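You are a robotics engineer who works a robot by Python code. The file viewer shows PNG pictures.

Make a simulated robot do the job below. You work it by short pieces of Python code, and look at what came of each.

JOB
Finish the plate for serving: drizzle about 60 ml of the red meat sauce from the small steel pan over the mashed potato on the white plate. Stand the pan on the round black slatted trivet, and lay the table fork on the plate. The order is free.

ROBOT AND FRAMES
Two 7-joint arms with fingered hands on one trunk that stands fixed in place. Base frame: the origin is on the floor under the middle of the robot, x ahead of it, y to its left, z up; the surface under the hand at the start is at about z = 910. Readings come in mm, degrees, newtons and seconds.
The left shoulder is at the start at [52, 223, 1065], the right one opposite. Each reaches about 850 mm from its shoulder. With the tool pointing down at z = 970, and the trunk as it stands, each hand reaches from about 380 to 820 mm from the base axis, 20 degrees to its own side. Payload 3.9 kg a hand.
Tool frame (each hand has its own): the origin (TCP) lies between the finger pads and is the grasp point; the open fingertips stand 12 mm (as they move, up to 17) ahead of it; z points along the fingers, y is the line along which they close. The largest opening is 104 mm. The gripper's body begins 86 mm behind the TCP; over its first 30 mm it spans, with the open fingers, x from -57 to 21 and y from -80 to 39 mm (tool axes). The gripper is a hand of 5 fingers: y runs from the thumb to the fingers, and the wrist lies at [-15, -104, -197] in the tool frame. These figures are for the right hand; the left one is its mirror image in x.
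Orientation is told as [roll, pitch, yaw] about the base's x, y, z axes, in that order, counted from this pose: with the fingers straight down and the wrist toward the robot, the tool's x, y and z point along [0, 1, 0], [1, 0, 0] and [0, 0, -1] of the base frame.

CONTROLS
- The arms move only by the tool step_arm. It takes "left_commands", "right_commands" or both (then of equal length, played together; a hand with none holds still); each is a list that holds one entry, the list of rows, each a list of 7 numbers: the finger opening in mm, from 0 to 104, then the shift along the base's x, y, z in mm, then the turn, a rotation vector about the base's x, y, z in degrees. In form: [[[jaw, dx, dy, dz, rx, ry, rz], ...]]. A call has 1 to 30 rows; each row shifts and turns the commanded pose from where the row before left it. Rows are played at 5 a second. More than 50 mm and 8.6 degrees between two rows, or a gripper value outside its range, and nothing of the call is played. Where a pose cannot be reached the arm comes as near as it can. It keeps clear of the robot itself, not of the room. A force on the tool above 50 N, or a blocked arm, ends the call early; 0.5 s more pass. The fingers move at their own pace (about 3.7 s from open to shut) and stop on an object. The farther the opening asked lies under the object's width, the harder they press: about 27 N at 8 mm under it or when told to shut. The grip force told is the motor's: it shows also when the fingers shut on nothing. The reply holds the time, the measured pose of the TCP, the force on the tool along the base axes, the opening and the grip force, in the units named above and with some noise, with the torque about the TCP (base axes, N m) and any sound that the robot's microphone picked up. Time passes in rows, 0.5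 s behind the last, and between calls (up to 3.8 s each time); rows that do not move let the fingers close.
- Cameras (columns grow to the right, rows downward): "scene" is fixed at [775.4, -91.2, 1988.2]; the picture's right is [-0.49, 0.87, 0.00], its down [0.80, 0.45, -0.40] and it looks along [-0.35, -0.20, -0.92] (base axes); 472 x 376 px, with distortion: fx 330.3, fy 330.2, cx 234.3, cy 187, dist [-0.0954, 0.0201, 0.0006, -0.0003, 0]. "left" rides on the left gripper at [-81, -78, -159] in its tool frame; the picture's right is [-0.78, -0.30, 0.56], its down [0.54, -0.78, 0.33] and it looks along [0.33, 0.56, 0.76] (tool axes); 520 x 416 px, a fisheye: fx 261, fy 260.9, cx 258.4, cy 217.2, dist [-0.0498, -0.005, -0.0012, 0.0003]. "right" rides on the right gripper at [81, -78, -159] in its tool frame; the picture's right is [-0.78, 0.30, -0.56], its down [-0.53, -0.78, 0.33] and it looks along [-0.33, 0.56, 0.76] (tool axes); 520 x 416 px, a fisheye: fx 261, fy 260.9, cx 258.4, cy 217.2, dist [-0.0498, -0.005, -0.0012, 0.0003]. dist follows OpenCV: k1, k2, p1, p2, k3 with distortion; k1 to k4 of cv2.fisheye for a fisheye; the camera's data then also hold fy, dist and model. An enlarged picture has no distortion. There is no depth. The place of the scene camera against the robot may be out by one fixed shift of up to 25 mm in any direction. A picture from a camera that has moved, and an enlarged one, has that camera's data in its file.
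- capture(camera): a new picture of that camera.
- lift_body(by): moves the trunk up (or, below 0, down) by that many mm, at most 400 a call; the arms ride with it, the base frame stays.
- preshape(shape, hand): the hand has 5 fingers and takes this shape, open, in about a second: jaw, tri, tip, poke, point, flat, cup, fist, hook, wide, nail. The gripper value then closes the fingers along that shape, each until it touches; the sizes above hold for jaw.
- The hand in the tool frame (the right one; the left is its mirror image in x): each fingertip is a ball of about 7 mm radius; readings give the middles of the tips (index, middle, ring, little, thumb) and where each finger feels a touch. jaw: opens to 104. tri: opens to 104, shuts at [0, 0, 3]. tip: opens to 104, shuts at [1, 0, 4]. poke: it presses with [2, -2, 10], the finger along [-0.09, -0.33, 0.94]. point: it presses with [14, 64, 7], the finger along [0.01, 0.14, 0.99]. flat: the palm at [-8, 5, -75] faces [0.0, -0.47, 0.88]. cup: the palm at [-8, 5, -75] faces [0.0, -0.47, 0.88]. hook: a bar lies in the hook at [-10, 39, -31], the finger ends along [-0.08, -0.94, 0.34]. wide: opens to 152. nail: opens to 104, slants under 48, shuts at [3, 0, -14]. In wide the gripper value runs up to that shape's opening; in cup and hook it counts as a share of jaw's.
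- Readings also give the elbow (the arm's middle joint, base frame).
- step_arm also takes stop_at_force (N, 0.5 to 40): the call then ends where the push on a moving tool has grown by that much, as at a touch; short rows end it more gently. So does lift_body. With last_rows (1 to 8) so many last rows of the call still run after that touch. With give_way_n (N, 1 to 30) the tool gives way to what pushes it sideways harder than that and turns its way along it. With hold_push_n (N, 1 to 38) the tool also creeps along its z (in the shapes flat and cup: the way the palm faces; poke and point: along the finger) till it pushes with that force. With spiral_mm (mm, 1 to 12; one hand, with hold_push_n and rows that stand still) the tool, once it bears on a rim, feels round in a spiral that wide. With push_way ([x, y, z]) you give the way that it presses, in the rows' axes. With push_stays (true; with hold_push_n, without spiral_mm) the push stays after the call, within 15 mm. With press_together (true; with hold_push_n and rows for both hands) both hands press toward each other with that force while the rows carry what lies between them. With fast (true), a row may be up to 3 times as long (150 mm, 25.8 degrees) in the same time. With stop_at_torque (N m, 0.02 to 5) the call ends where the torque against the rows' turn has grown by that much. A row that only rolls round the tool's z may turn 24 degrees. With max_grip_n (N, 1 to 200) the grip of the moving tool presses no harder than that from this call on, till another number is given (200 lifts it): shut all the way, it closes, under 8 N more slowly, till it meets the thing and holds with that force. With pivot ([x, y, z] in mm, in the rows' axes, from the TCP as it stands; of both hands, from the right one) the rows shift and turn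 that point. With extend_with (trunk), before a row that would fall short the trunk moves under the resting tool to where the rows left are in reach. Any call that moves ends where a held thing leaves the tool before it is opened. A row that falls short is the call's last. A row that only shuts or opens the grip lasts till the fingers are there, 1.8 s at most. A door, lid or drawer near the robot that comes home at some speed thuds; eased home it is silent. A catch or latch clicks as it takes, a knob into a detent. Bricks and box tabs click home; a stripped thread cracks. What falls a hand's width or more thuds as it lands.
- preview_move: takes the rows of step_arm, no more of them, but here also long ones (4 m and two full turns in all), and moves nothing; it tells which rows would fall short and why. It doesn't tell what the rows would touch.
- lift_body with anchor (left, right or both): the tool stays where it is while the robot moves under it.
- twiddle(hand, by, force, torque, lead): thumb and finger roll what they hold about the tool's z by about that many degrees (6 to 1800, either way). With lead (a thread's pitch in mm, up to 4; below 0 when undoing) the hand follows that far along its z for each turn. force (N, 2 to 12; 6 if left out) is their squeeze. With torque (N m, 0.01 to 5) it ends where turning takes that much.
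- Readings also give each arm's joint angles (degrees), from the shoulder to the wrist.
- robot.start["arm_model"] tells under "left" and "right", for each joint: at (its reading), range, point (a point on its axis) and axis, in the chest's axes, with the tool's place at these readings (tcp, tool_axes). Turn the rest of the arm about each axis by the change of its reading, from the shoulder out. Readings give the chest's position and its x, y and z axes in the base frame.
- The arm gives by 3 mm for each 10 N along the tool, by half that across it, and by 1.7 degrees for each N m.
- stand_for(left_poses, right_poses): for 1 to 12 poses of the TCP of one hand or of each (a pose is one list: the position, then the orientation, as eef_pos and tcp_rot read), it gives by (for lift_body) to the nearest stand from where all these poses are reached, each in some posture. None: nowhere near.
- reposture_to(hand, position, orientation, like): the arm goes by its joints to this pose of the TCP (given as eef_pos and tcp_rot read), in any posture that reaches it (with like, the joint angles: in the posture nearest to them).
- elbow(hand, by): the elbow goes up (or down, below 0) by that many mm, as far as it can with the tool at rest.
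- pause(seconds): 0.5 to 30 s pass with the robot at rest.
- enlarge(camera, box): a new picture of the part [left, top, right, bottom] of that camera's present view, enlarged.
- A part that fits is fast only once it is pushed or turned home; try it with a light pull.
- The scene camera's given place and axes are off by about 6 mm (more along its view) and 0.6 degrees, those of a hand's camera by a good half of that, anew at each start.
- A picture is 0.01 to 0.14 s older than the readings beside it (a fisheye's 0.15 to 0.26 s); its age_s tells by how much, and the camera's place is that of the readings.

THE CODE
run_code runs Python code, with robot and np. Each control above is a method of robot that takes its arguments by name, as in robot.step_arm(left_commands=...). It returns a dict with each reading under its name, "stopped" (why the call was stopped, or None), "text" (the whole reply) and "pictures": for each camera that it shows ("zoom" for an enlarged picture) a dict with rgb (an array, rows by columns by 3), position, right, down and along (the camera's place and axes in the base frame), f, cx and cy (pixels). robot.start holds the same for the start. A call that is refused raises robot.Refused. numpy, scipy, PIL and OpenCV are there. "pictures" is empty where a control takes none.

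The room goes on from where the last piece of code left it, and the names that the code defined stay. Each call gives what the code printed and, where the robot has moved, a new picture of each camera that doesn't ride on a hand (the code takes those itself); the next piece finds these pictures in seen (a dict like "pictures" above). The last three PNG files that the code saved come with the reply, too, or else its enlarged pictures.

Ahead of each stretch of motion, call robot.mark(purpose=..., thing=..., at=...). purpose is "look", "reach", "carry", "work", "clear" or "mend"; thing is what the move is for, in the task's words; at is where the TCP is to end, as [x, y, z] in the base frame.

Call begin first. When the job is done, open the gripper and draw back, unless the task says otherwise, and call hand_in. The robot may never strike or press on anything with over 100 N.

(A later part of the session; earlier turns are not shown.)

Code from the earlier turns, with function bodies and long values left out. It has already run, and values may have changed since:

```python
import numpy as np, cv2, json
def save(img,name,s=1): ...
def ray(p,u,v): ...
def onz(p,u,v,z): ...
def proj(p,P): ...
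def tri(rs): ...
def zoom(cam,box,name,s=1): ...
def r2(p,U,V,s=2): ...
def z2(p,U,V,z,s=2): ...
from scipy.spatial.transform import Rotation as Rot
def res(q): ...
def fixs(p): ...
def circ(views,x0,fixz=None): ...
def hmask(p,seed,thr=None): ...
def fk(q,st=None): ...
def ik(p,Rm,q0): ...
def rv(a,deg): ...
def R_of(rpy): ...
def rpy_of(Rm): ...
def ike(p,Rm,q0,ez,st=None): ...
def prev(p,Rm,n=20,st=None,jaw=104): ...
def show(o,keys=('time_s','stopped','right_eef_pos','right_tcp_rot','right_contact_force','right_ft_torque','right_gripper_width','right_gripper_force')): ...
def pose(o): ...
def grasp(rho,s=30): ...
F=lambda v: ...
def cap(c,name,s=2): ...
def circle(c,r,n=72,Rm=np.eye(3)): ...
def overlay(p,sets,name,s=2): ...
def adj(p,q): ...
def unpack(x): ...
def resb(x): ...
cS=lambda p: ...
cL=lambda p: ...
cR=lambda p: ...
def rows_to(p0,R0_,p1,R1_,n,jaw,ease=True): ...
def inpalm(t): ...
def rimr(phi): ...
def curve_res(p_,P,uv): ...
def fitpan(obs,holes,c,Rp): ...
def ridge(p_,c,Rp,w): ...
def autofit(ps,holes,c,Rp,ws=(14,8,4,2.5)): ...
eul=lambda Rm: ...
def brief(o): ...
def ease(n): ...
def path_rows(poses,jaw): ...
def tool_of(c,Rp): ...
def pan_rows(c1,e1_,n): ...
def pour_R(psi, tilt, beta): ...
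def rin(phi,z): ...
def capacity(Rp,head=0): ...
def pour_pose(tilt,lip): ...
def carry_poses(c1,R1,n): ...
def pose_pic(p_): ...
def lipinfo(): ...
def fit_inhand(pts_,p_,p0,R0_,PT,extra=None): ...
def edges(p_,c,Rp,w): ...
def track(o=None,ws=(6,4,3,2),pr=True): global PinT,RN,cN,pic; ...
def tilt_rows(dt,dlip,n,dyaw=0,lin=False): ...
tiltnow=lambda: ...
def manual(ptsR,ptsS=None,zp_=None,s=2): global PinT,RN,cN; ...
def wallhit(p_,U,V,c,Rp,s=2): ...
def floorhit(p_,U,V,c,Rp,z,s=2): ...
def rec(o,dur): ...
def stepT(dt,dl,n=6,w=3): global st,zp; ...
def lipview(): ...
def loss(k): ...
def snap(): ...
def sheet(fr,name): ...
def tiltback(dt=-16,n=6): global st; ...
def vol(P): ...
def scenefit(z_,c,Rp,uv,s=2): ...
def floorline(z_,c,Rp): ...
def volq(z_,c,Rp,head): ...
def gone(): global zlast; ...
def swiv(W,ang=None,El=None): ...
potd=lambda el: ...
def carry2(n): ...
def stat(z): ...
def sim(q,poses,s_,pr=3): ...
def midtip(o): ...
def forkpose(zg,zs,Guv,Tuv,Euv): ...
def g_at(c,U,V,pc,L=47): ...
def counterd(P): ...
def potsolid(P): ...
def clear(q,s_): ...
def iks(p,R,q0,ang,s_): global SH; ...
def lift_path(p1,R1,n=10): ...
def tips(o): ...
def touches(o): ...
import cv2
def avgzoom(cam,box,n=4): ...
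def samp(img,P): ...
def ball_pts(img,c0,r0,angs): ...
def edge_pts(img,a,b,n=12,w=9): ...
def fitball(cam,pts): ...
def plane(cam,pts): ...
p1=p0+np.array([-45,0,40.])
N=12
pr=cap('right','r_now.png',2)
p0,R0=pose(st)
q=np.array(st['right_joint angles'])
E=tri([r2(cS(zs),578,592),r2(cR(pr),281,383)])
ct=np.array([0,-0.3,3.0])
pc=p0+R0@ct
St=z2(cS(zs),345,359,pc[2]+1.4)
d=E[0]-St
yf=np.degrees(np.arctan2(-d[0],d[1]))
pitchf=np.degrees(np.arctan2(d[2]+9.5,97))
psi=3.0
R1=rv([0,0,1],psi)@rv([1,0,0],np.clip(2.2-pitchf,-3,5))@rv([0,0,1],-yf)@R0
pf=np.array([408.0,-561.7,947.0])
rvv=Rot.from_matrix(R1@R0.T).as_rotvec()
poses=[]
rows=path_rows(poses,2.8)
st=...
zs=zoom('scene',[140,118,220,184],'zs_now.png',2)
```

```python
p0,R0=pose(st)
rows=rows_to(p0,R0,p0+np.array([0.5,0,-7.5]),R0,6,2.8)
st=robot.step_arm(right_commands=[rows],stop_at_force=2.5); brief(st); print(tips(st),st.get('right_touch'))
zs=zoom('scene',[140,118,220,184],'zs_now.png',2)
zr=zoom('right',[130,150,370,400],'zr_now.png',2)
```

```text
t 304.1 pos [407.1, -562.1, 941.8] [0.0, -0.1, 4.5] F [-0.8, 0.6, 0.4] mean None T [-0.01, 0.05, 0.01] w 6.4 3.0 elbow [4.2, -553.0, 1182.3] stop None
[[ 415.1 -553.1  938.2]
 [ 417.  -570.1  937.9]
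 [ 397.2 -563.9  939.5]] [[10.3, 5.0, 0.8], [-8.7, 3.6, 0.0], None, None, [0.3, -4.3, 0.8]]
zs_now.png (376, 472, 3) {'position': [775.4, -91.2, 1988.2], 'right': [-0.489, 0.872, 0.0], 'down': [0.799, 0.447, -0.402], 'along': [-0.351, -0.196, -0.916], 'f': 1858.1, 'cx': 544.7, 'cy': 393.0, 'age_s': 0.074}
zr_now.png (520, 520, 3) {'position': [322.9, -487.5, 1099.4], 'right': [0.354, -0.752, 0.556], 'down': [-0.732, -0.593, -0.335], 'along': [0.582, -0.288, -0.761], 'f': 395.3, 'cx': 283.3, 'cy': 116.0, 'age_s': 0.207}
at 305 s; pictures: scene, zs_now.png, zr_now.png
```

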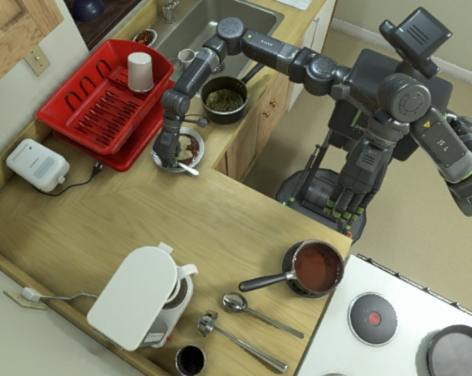

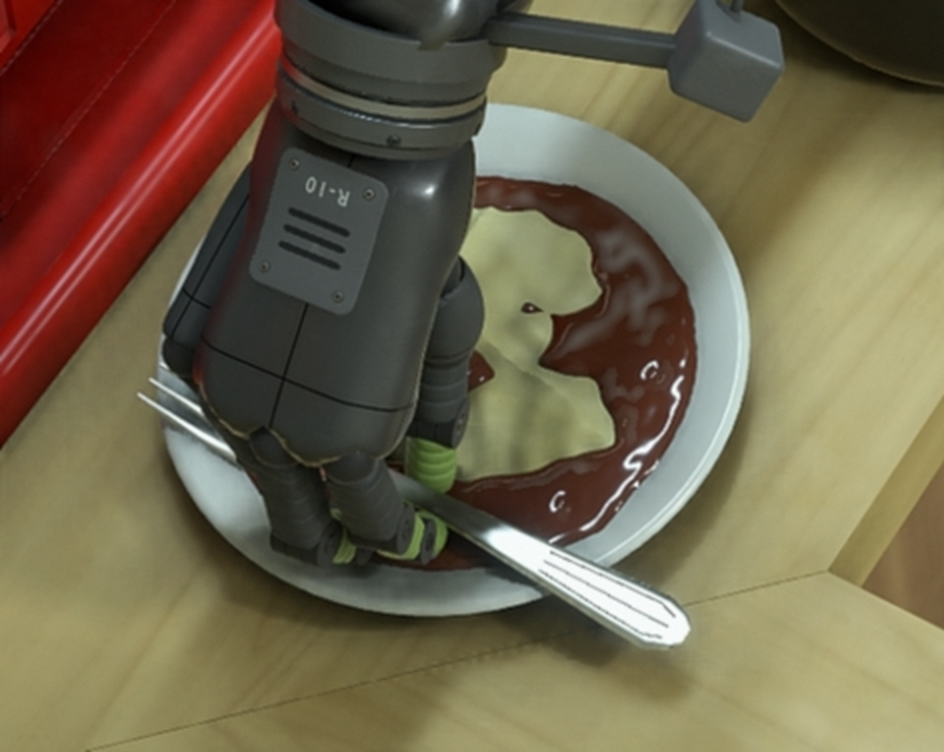

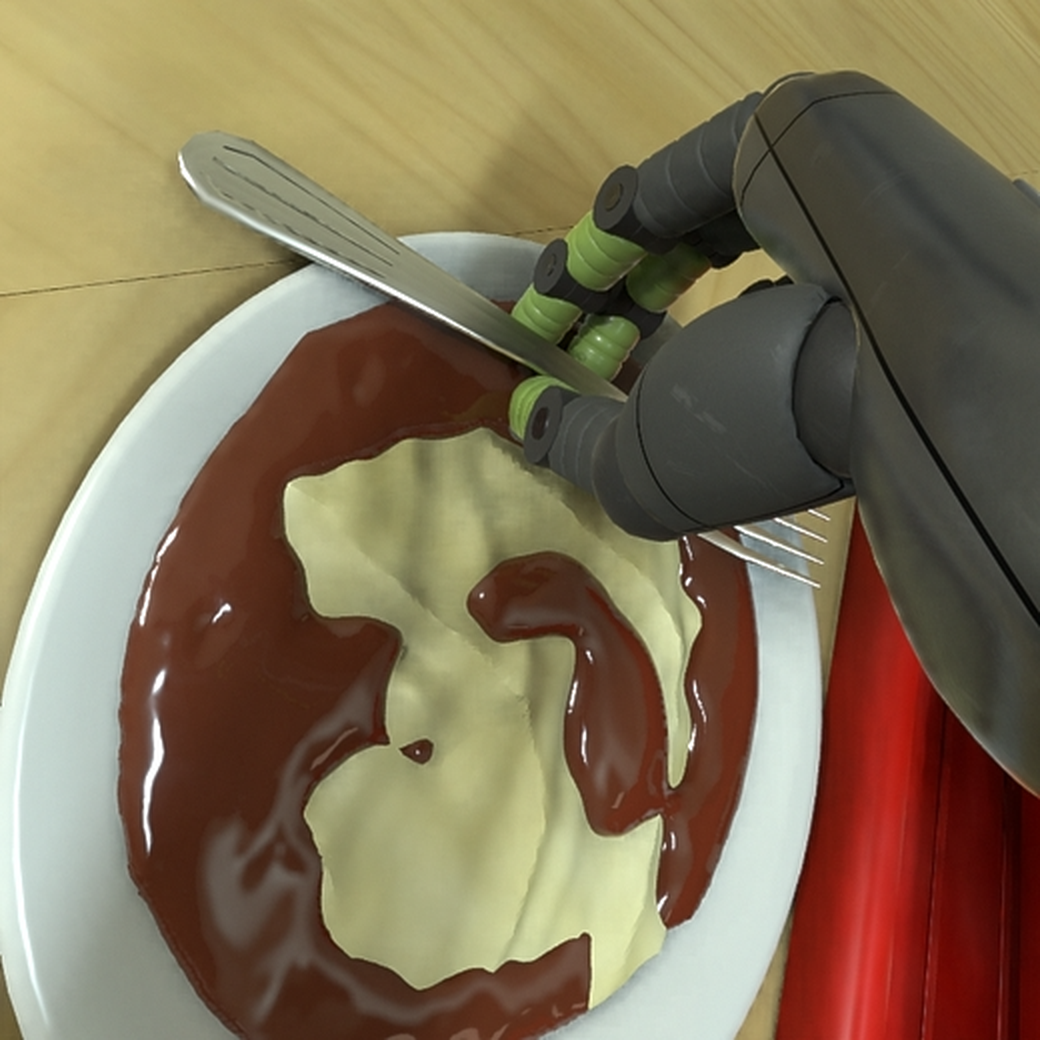

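```python
p0,R0=pose(st); q=np.array(st['right_joint angles'])
p1=np.array([500,-420,1100.]); poses=[]
for t in np.linspace(0,1,17):
    k=t*t*(3-2*t); k2=np.clip((t-0.25)/0.75,0,1); k2=k2*k2*(3-2*k2)
    poses.append((p0+(p1-p0)*np.array([k2,k2,k]),R0))
sim(q,poses,st,4)
robot.mark(purpose='clear',thing='table fork',at=F(p1))
rows=path_rows(poses,17)
for r_ in rows[6:]: r_[0]=90.0
rows=[[17.0,0,0,0,0,0,0]]*3+rows
st=robot.step_arm(right_commands=[rows]); brief(st)
zpl=zoom('scene',[140,118,220,184],'zpl.png',2)
zt=zoom('scene',[230,215,360,320],'zt.png',2)
pr=cap('right','r_now.png',2)
```

```text
[ 407.1 -562.1  941.8] [ 85.6  96.1 -91.5  93.7  96.  -45.3  -9.6] 0.0 el [   5.4 -553.  1180.6] pot 179
    [ 407.1 -562.1  966.5] [ 87.4  96.5 -88.8  94.1  95.7 -49.8  -9. ] 0.0 el [   3.  -552.8 1181.3] pot 180
    [ 431.2 -525.3 1020.9] [ 91.6  92.3 -82.8  96.9  90.7 -59.7   0.2] 0.0 el [  27.  -553.2 1182. ] pot 180
    [ 475.9 -456.8 1075.3] [ 97.   81.3 -78.9  97.8  85.  -69.5  12.8] 0.0 el [  88.7 -545.9 1189.3] pot 198
    [ 500. -420. 1100.] [ 99.6  74.4 -78.   96.3  82.9 -73.5  18. ] 0.0 el [ 125.6 -535.4 1197.7] pot 206
t 310.2 pos [500.3, -418.0, 1100.1] [0.0, -0.1, 4.5] F [1.1, 1.1, 0.2] mean None T [0.02, -0.02, -0.02] w 93.1 0.1 elbow [125.6, -533.0, 1201.1] stop None
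zpl.png (376, 472, 3) {'position': [775.4, -91.2, 1988.2], 'right': [-0.489, 0.872, 0.0], 'down': [0.799, 0.447, -0.402], 'along': [-0.351, -0.196, -0.916], 'f': 1858.1, 'cx': 544.7, 'cy': 393.0, 'age_s': 0.079}
zt.png (376, 472, 3) {'position': [775.4, -91.2, 1988.2], 'right': [-0.489, 0.872, 0.0], 'down': [0.799, 0.447, -0.402], 'along': [-0.351, -0.196, -0.916], 'f': 1141.3, 'cx': 19.8, 'cy': -97.0, 'age_s': 0.079}
at 310 s; pictures: scene, zpl.png, zt.png, r_now.png
```

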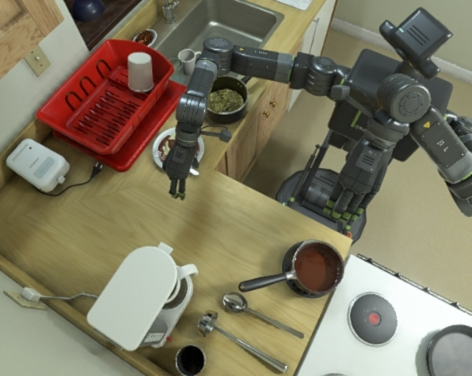

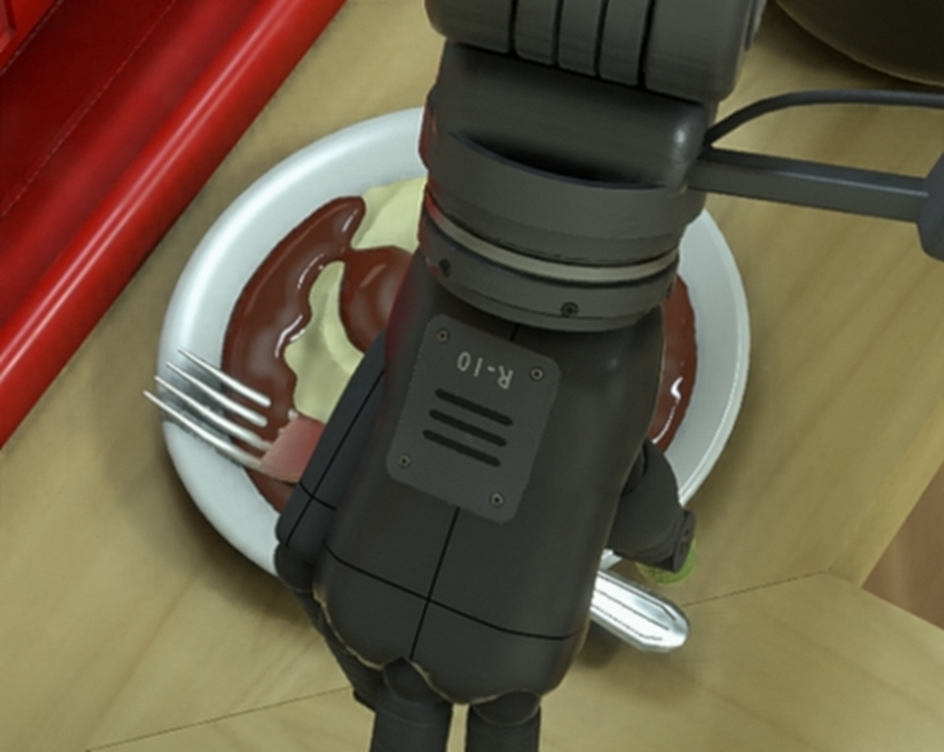

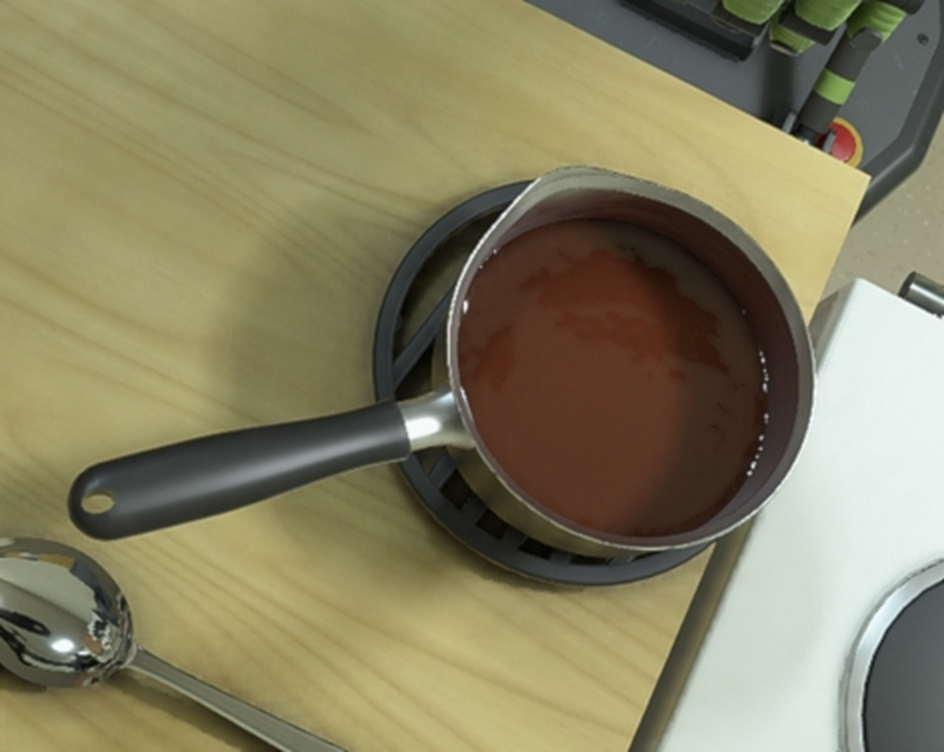

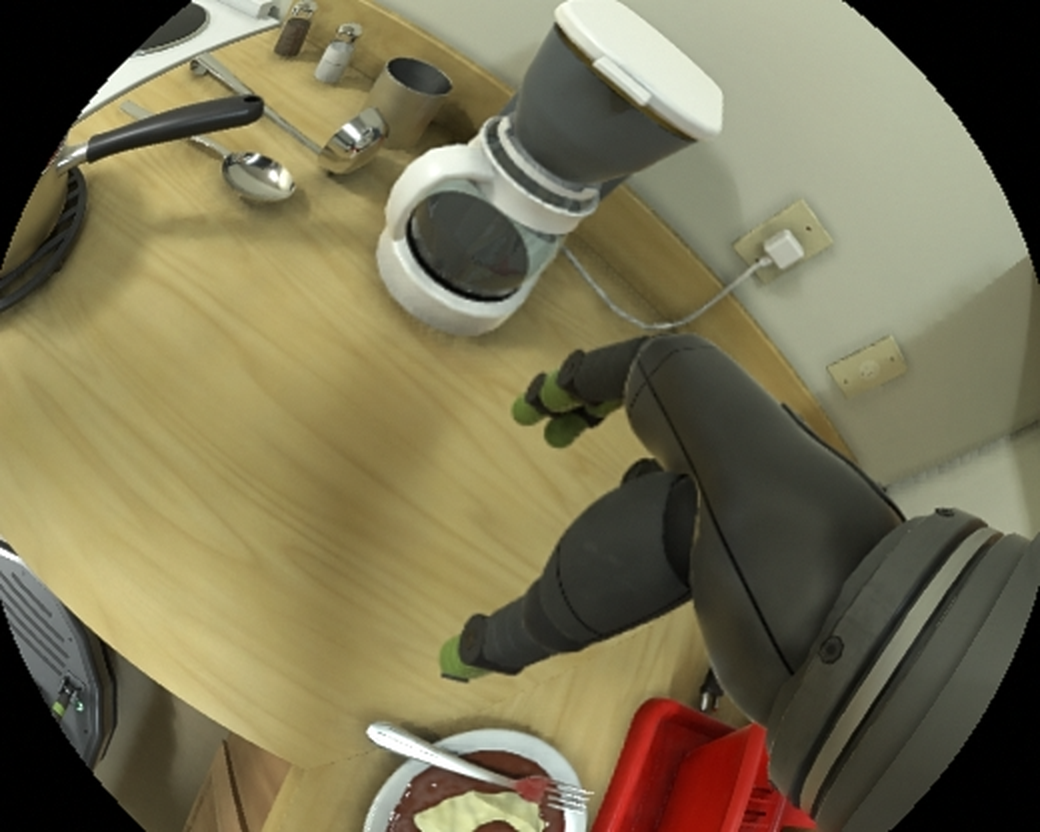

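```python
z1=zoom('right',[170,340,310,415],'z1.png',2)
o=robot.pause(seconds=2)
z2_=zoom('right',[170,340,310,415],'z1.png',2)
zpl2=robot.enlarge(camera='scene',box=[140,118,220,184])['pictures']['zoom']
def shift(a,b,box):
    x0,y0,x1,y1=box; g=lambda im:cv2.cvtColor(im[y0:y1,x0:x1],cv2.COLOR_RGB2GRAY).astype(np.float32)
    return np.round(cv2.phaseCorrelate(g(a['rgb']),g(b['rgb']))[0],2)
print('fork shift px',shift(zpl,zpl2,(66,168,138,240)),shift(zpl,zpl2,(300,288,352,332)))
print('handle end',tri([r2(cS(zpl),685,638),r2(cR(pr),368,728)]))
sc=robot.capture(camera='scene')['pictures']['scene']
save(np.hstack([robot.start['pictures']['scene']['rgb'],sc['rgb']]),'cmp.png',2)
```

```text
z1.png (520, 520, 3) {'position': [416.1, -343.1, 1257.9], 'right': [0.354, -0.752, 0.557], 'down': [-0.732, -0.592, -0.335], 'along': [0.582, -0.289, -0.76], 'f': 697.8, 'cx': 333.9, 'cy': -294.6, 'age_s': 0.207}
z1.png (520, 520, 3) {'position': [416.1, -343.2, 1257.9], 'right': [0.353, -0.752, 0.556], 'down': [-0.733, -0.592, -0.335], 'along': [0.582, -0.289, -0.76], 'f': 697.8, 'cx': 333.9, 'cy': -294.6, 'age_s': 0.214}
fork shift px [0. 0.] [0.1 0.5]
handle end (array([ 405. , -461.9,  935.1]), [0.9986424114390947, 0.9986424114394579])
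at 312 s; pictures: scene, z1.png, cmp.png
```

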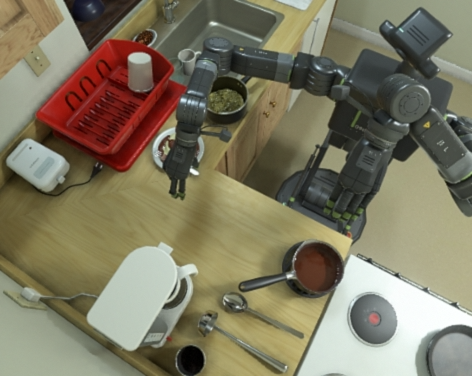

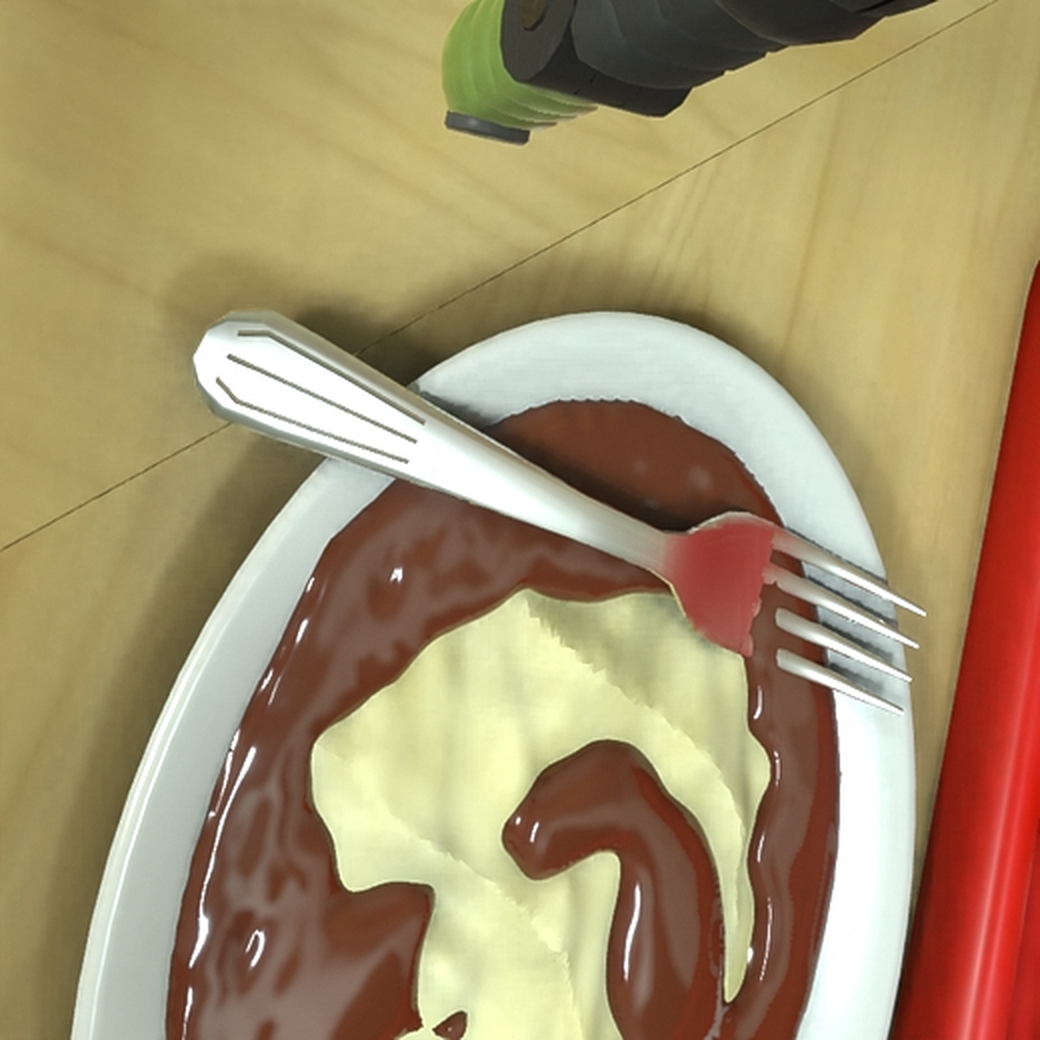

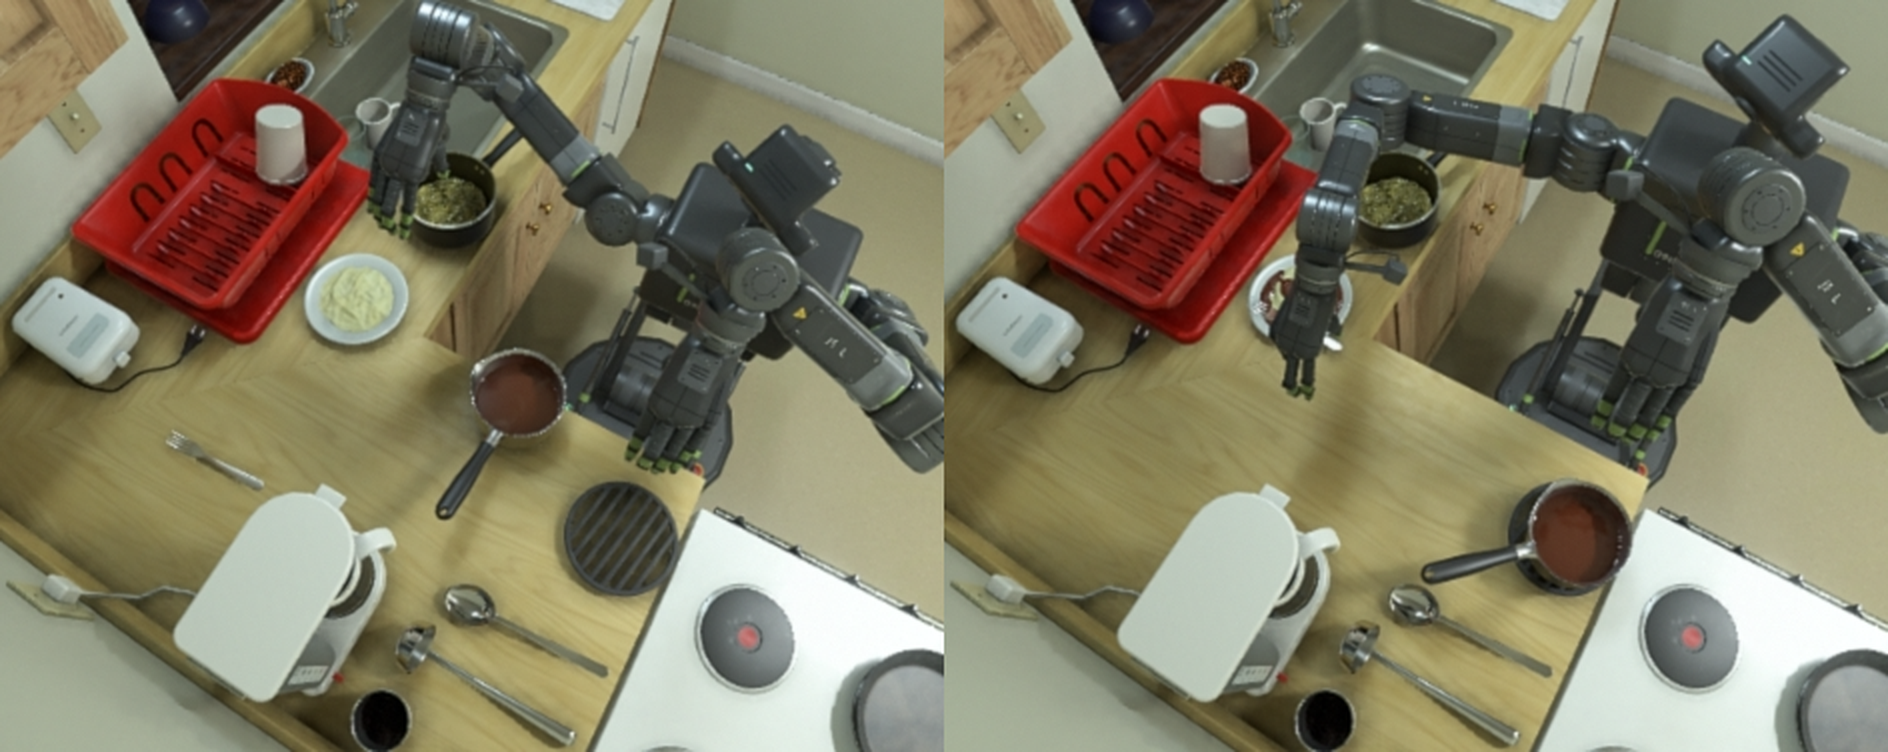

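Request:
hand_in()

```text
Handed in.
```

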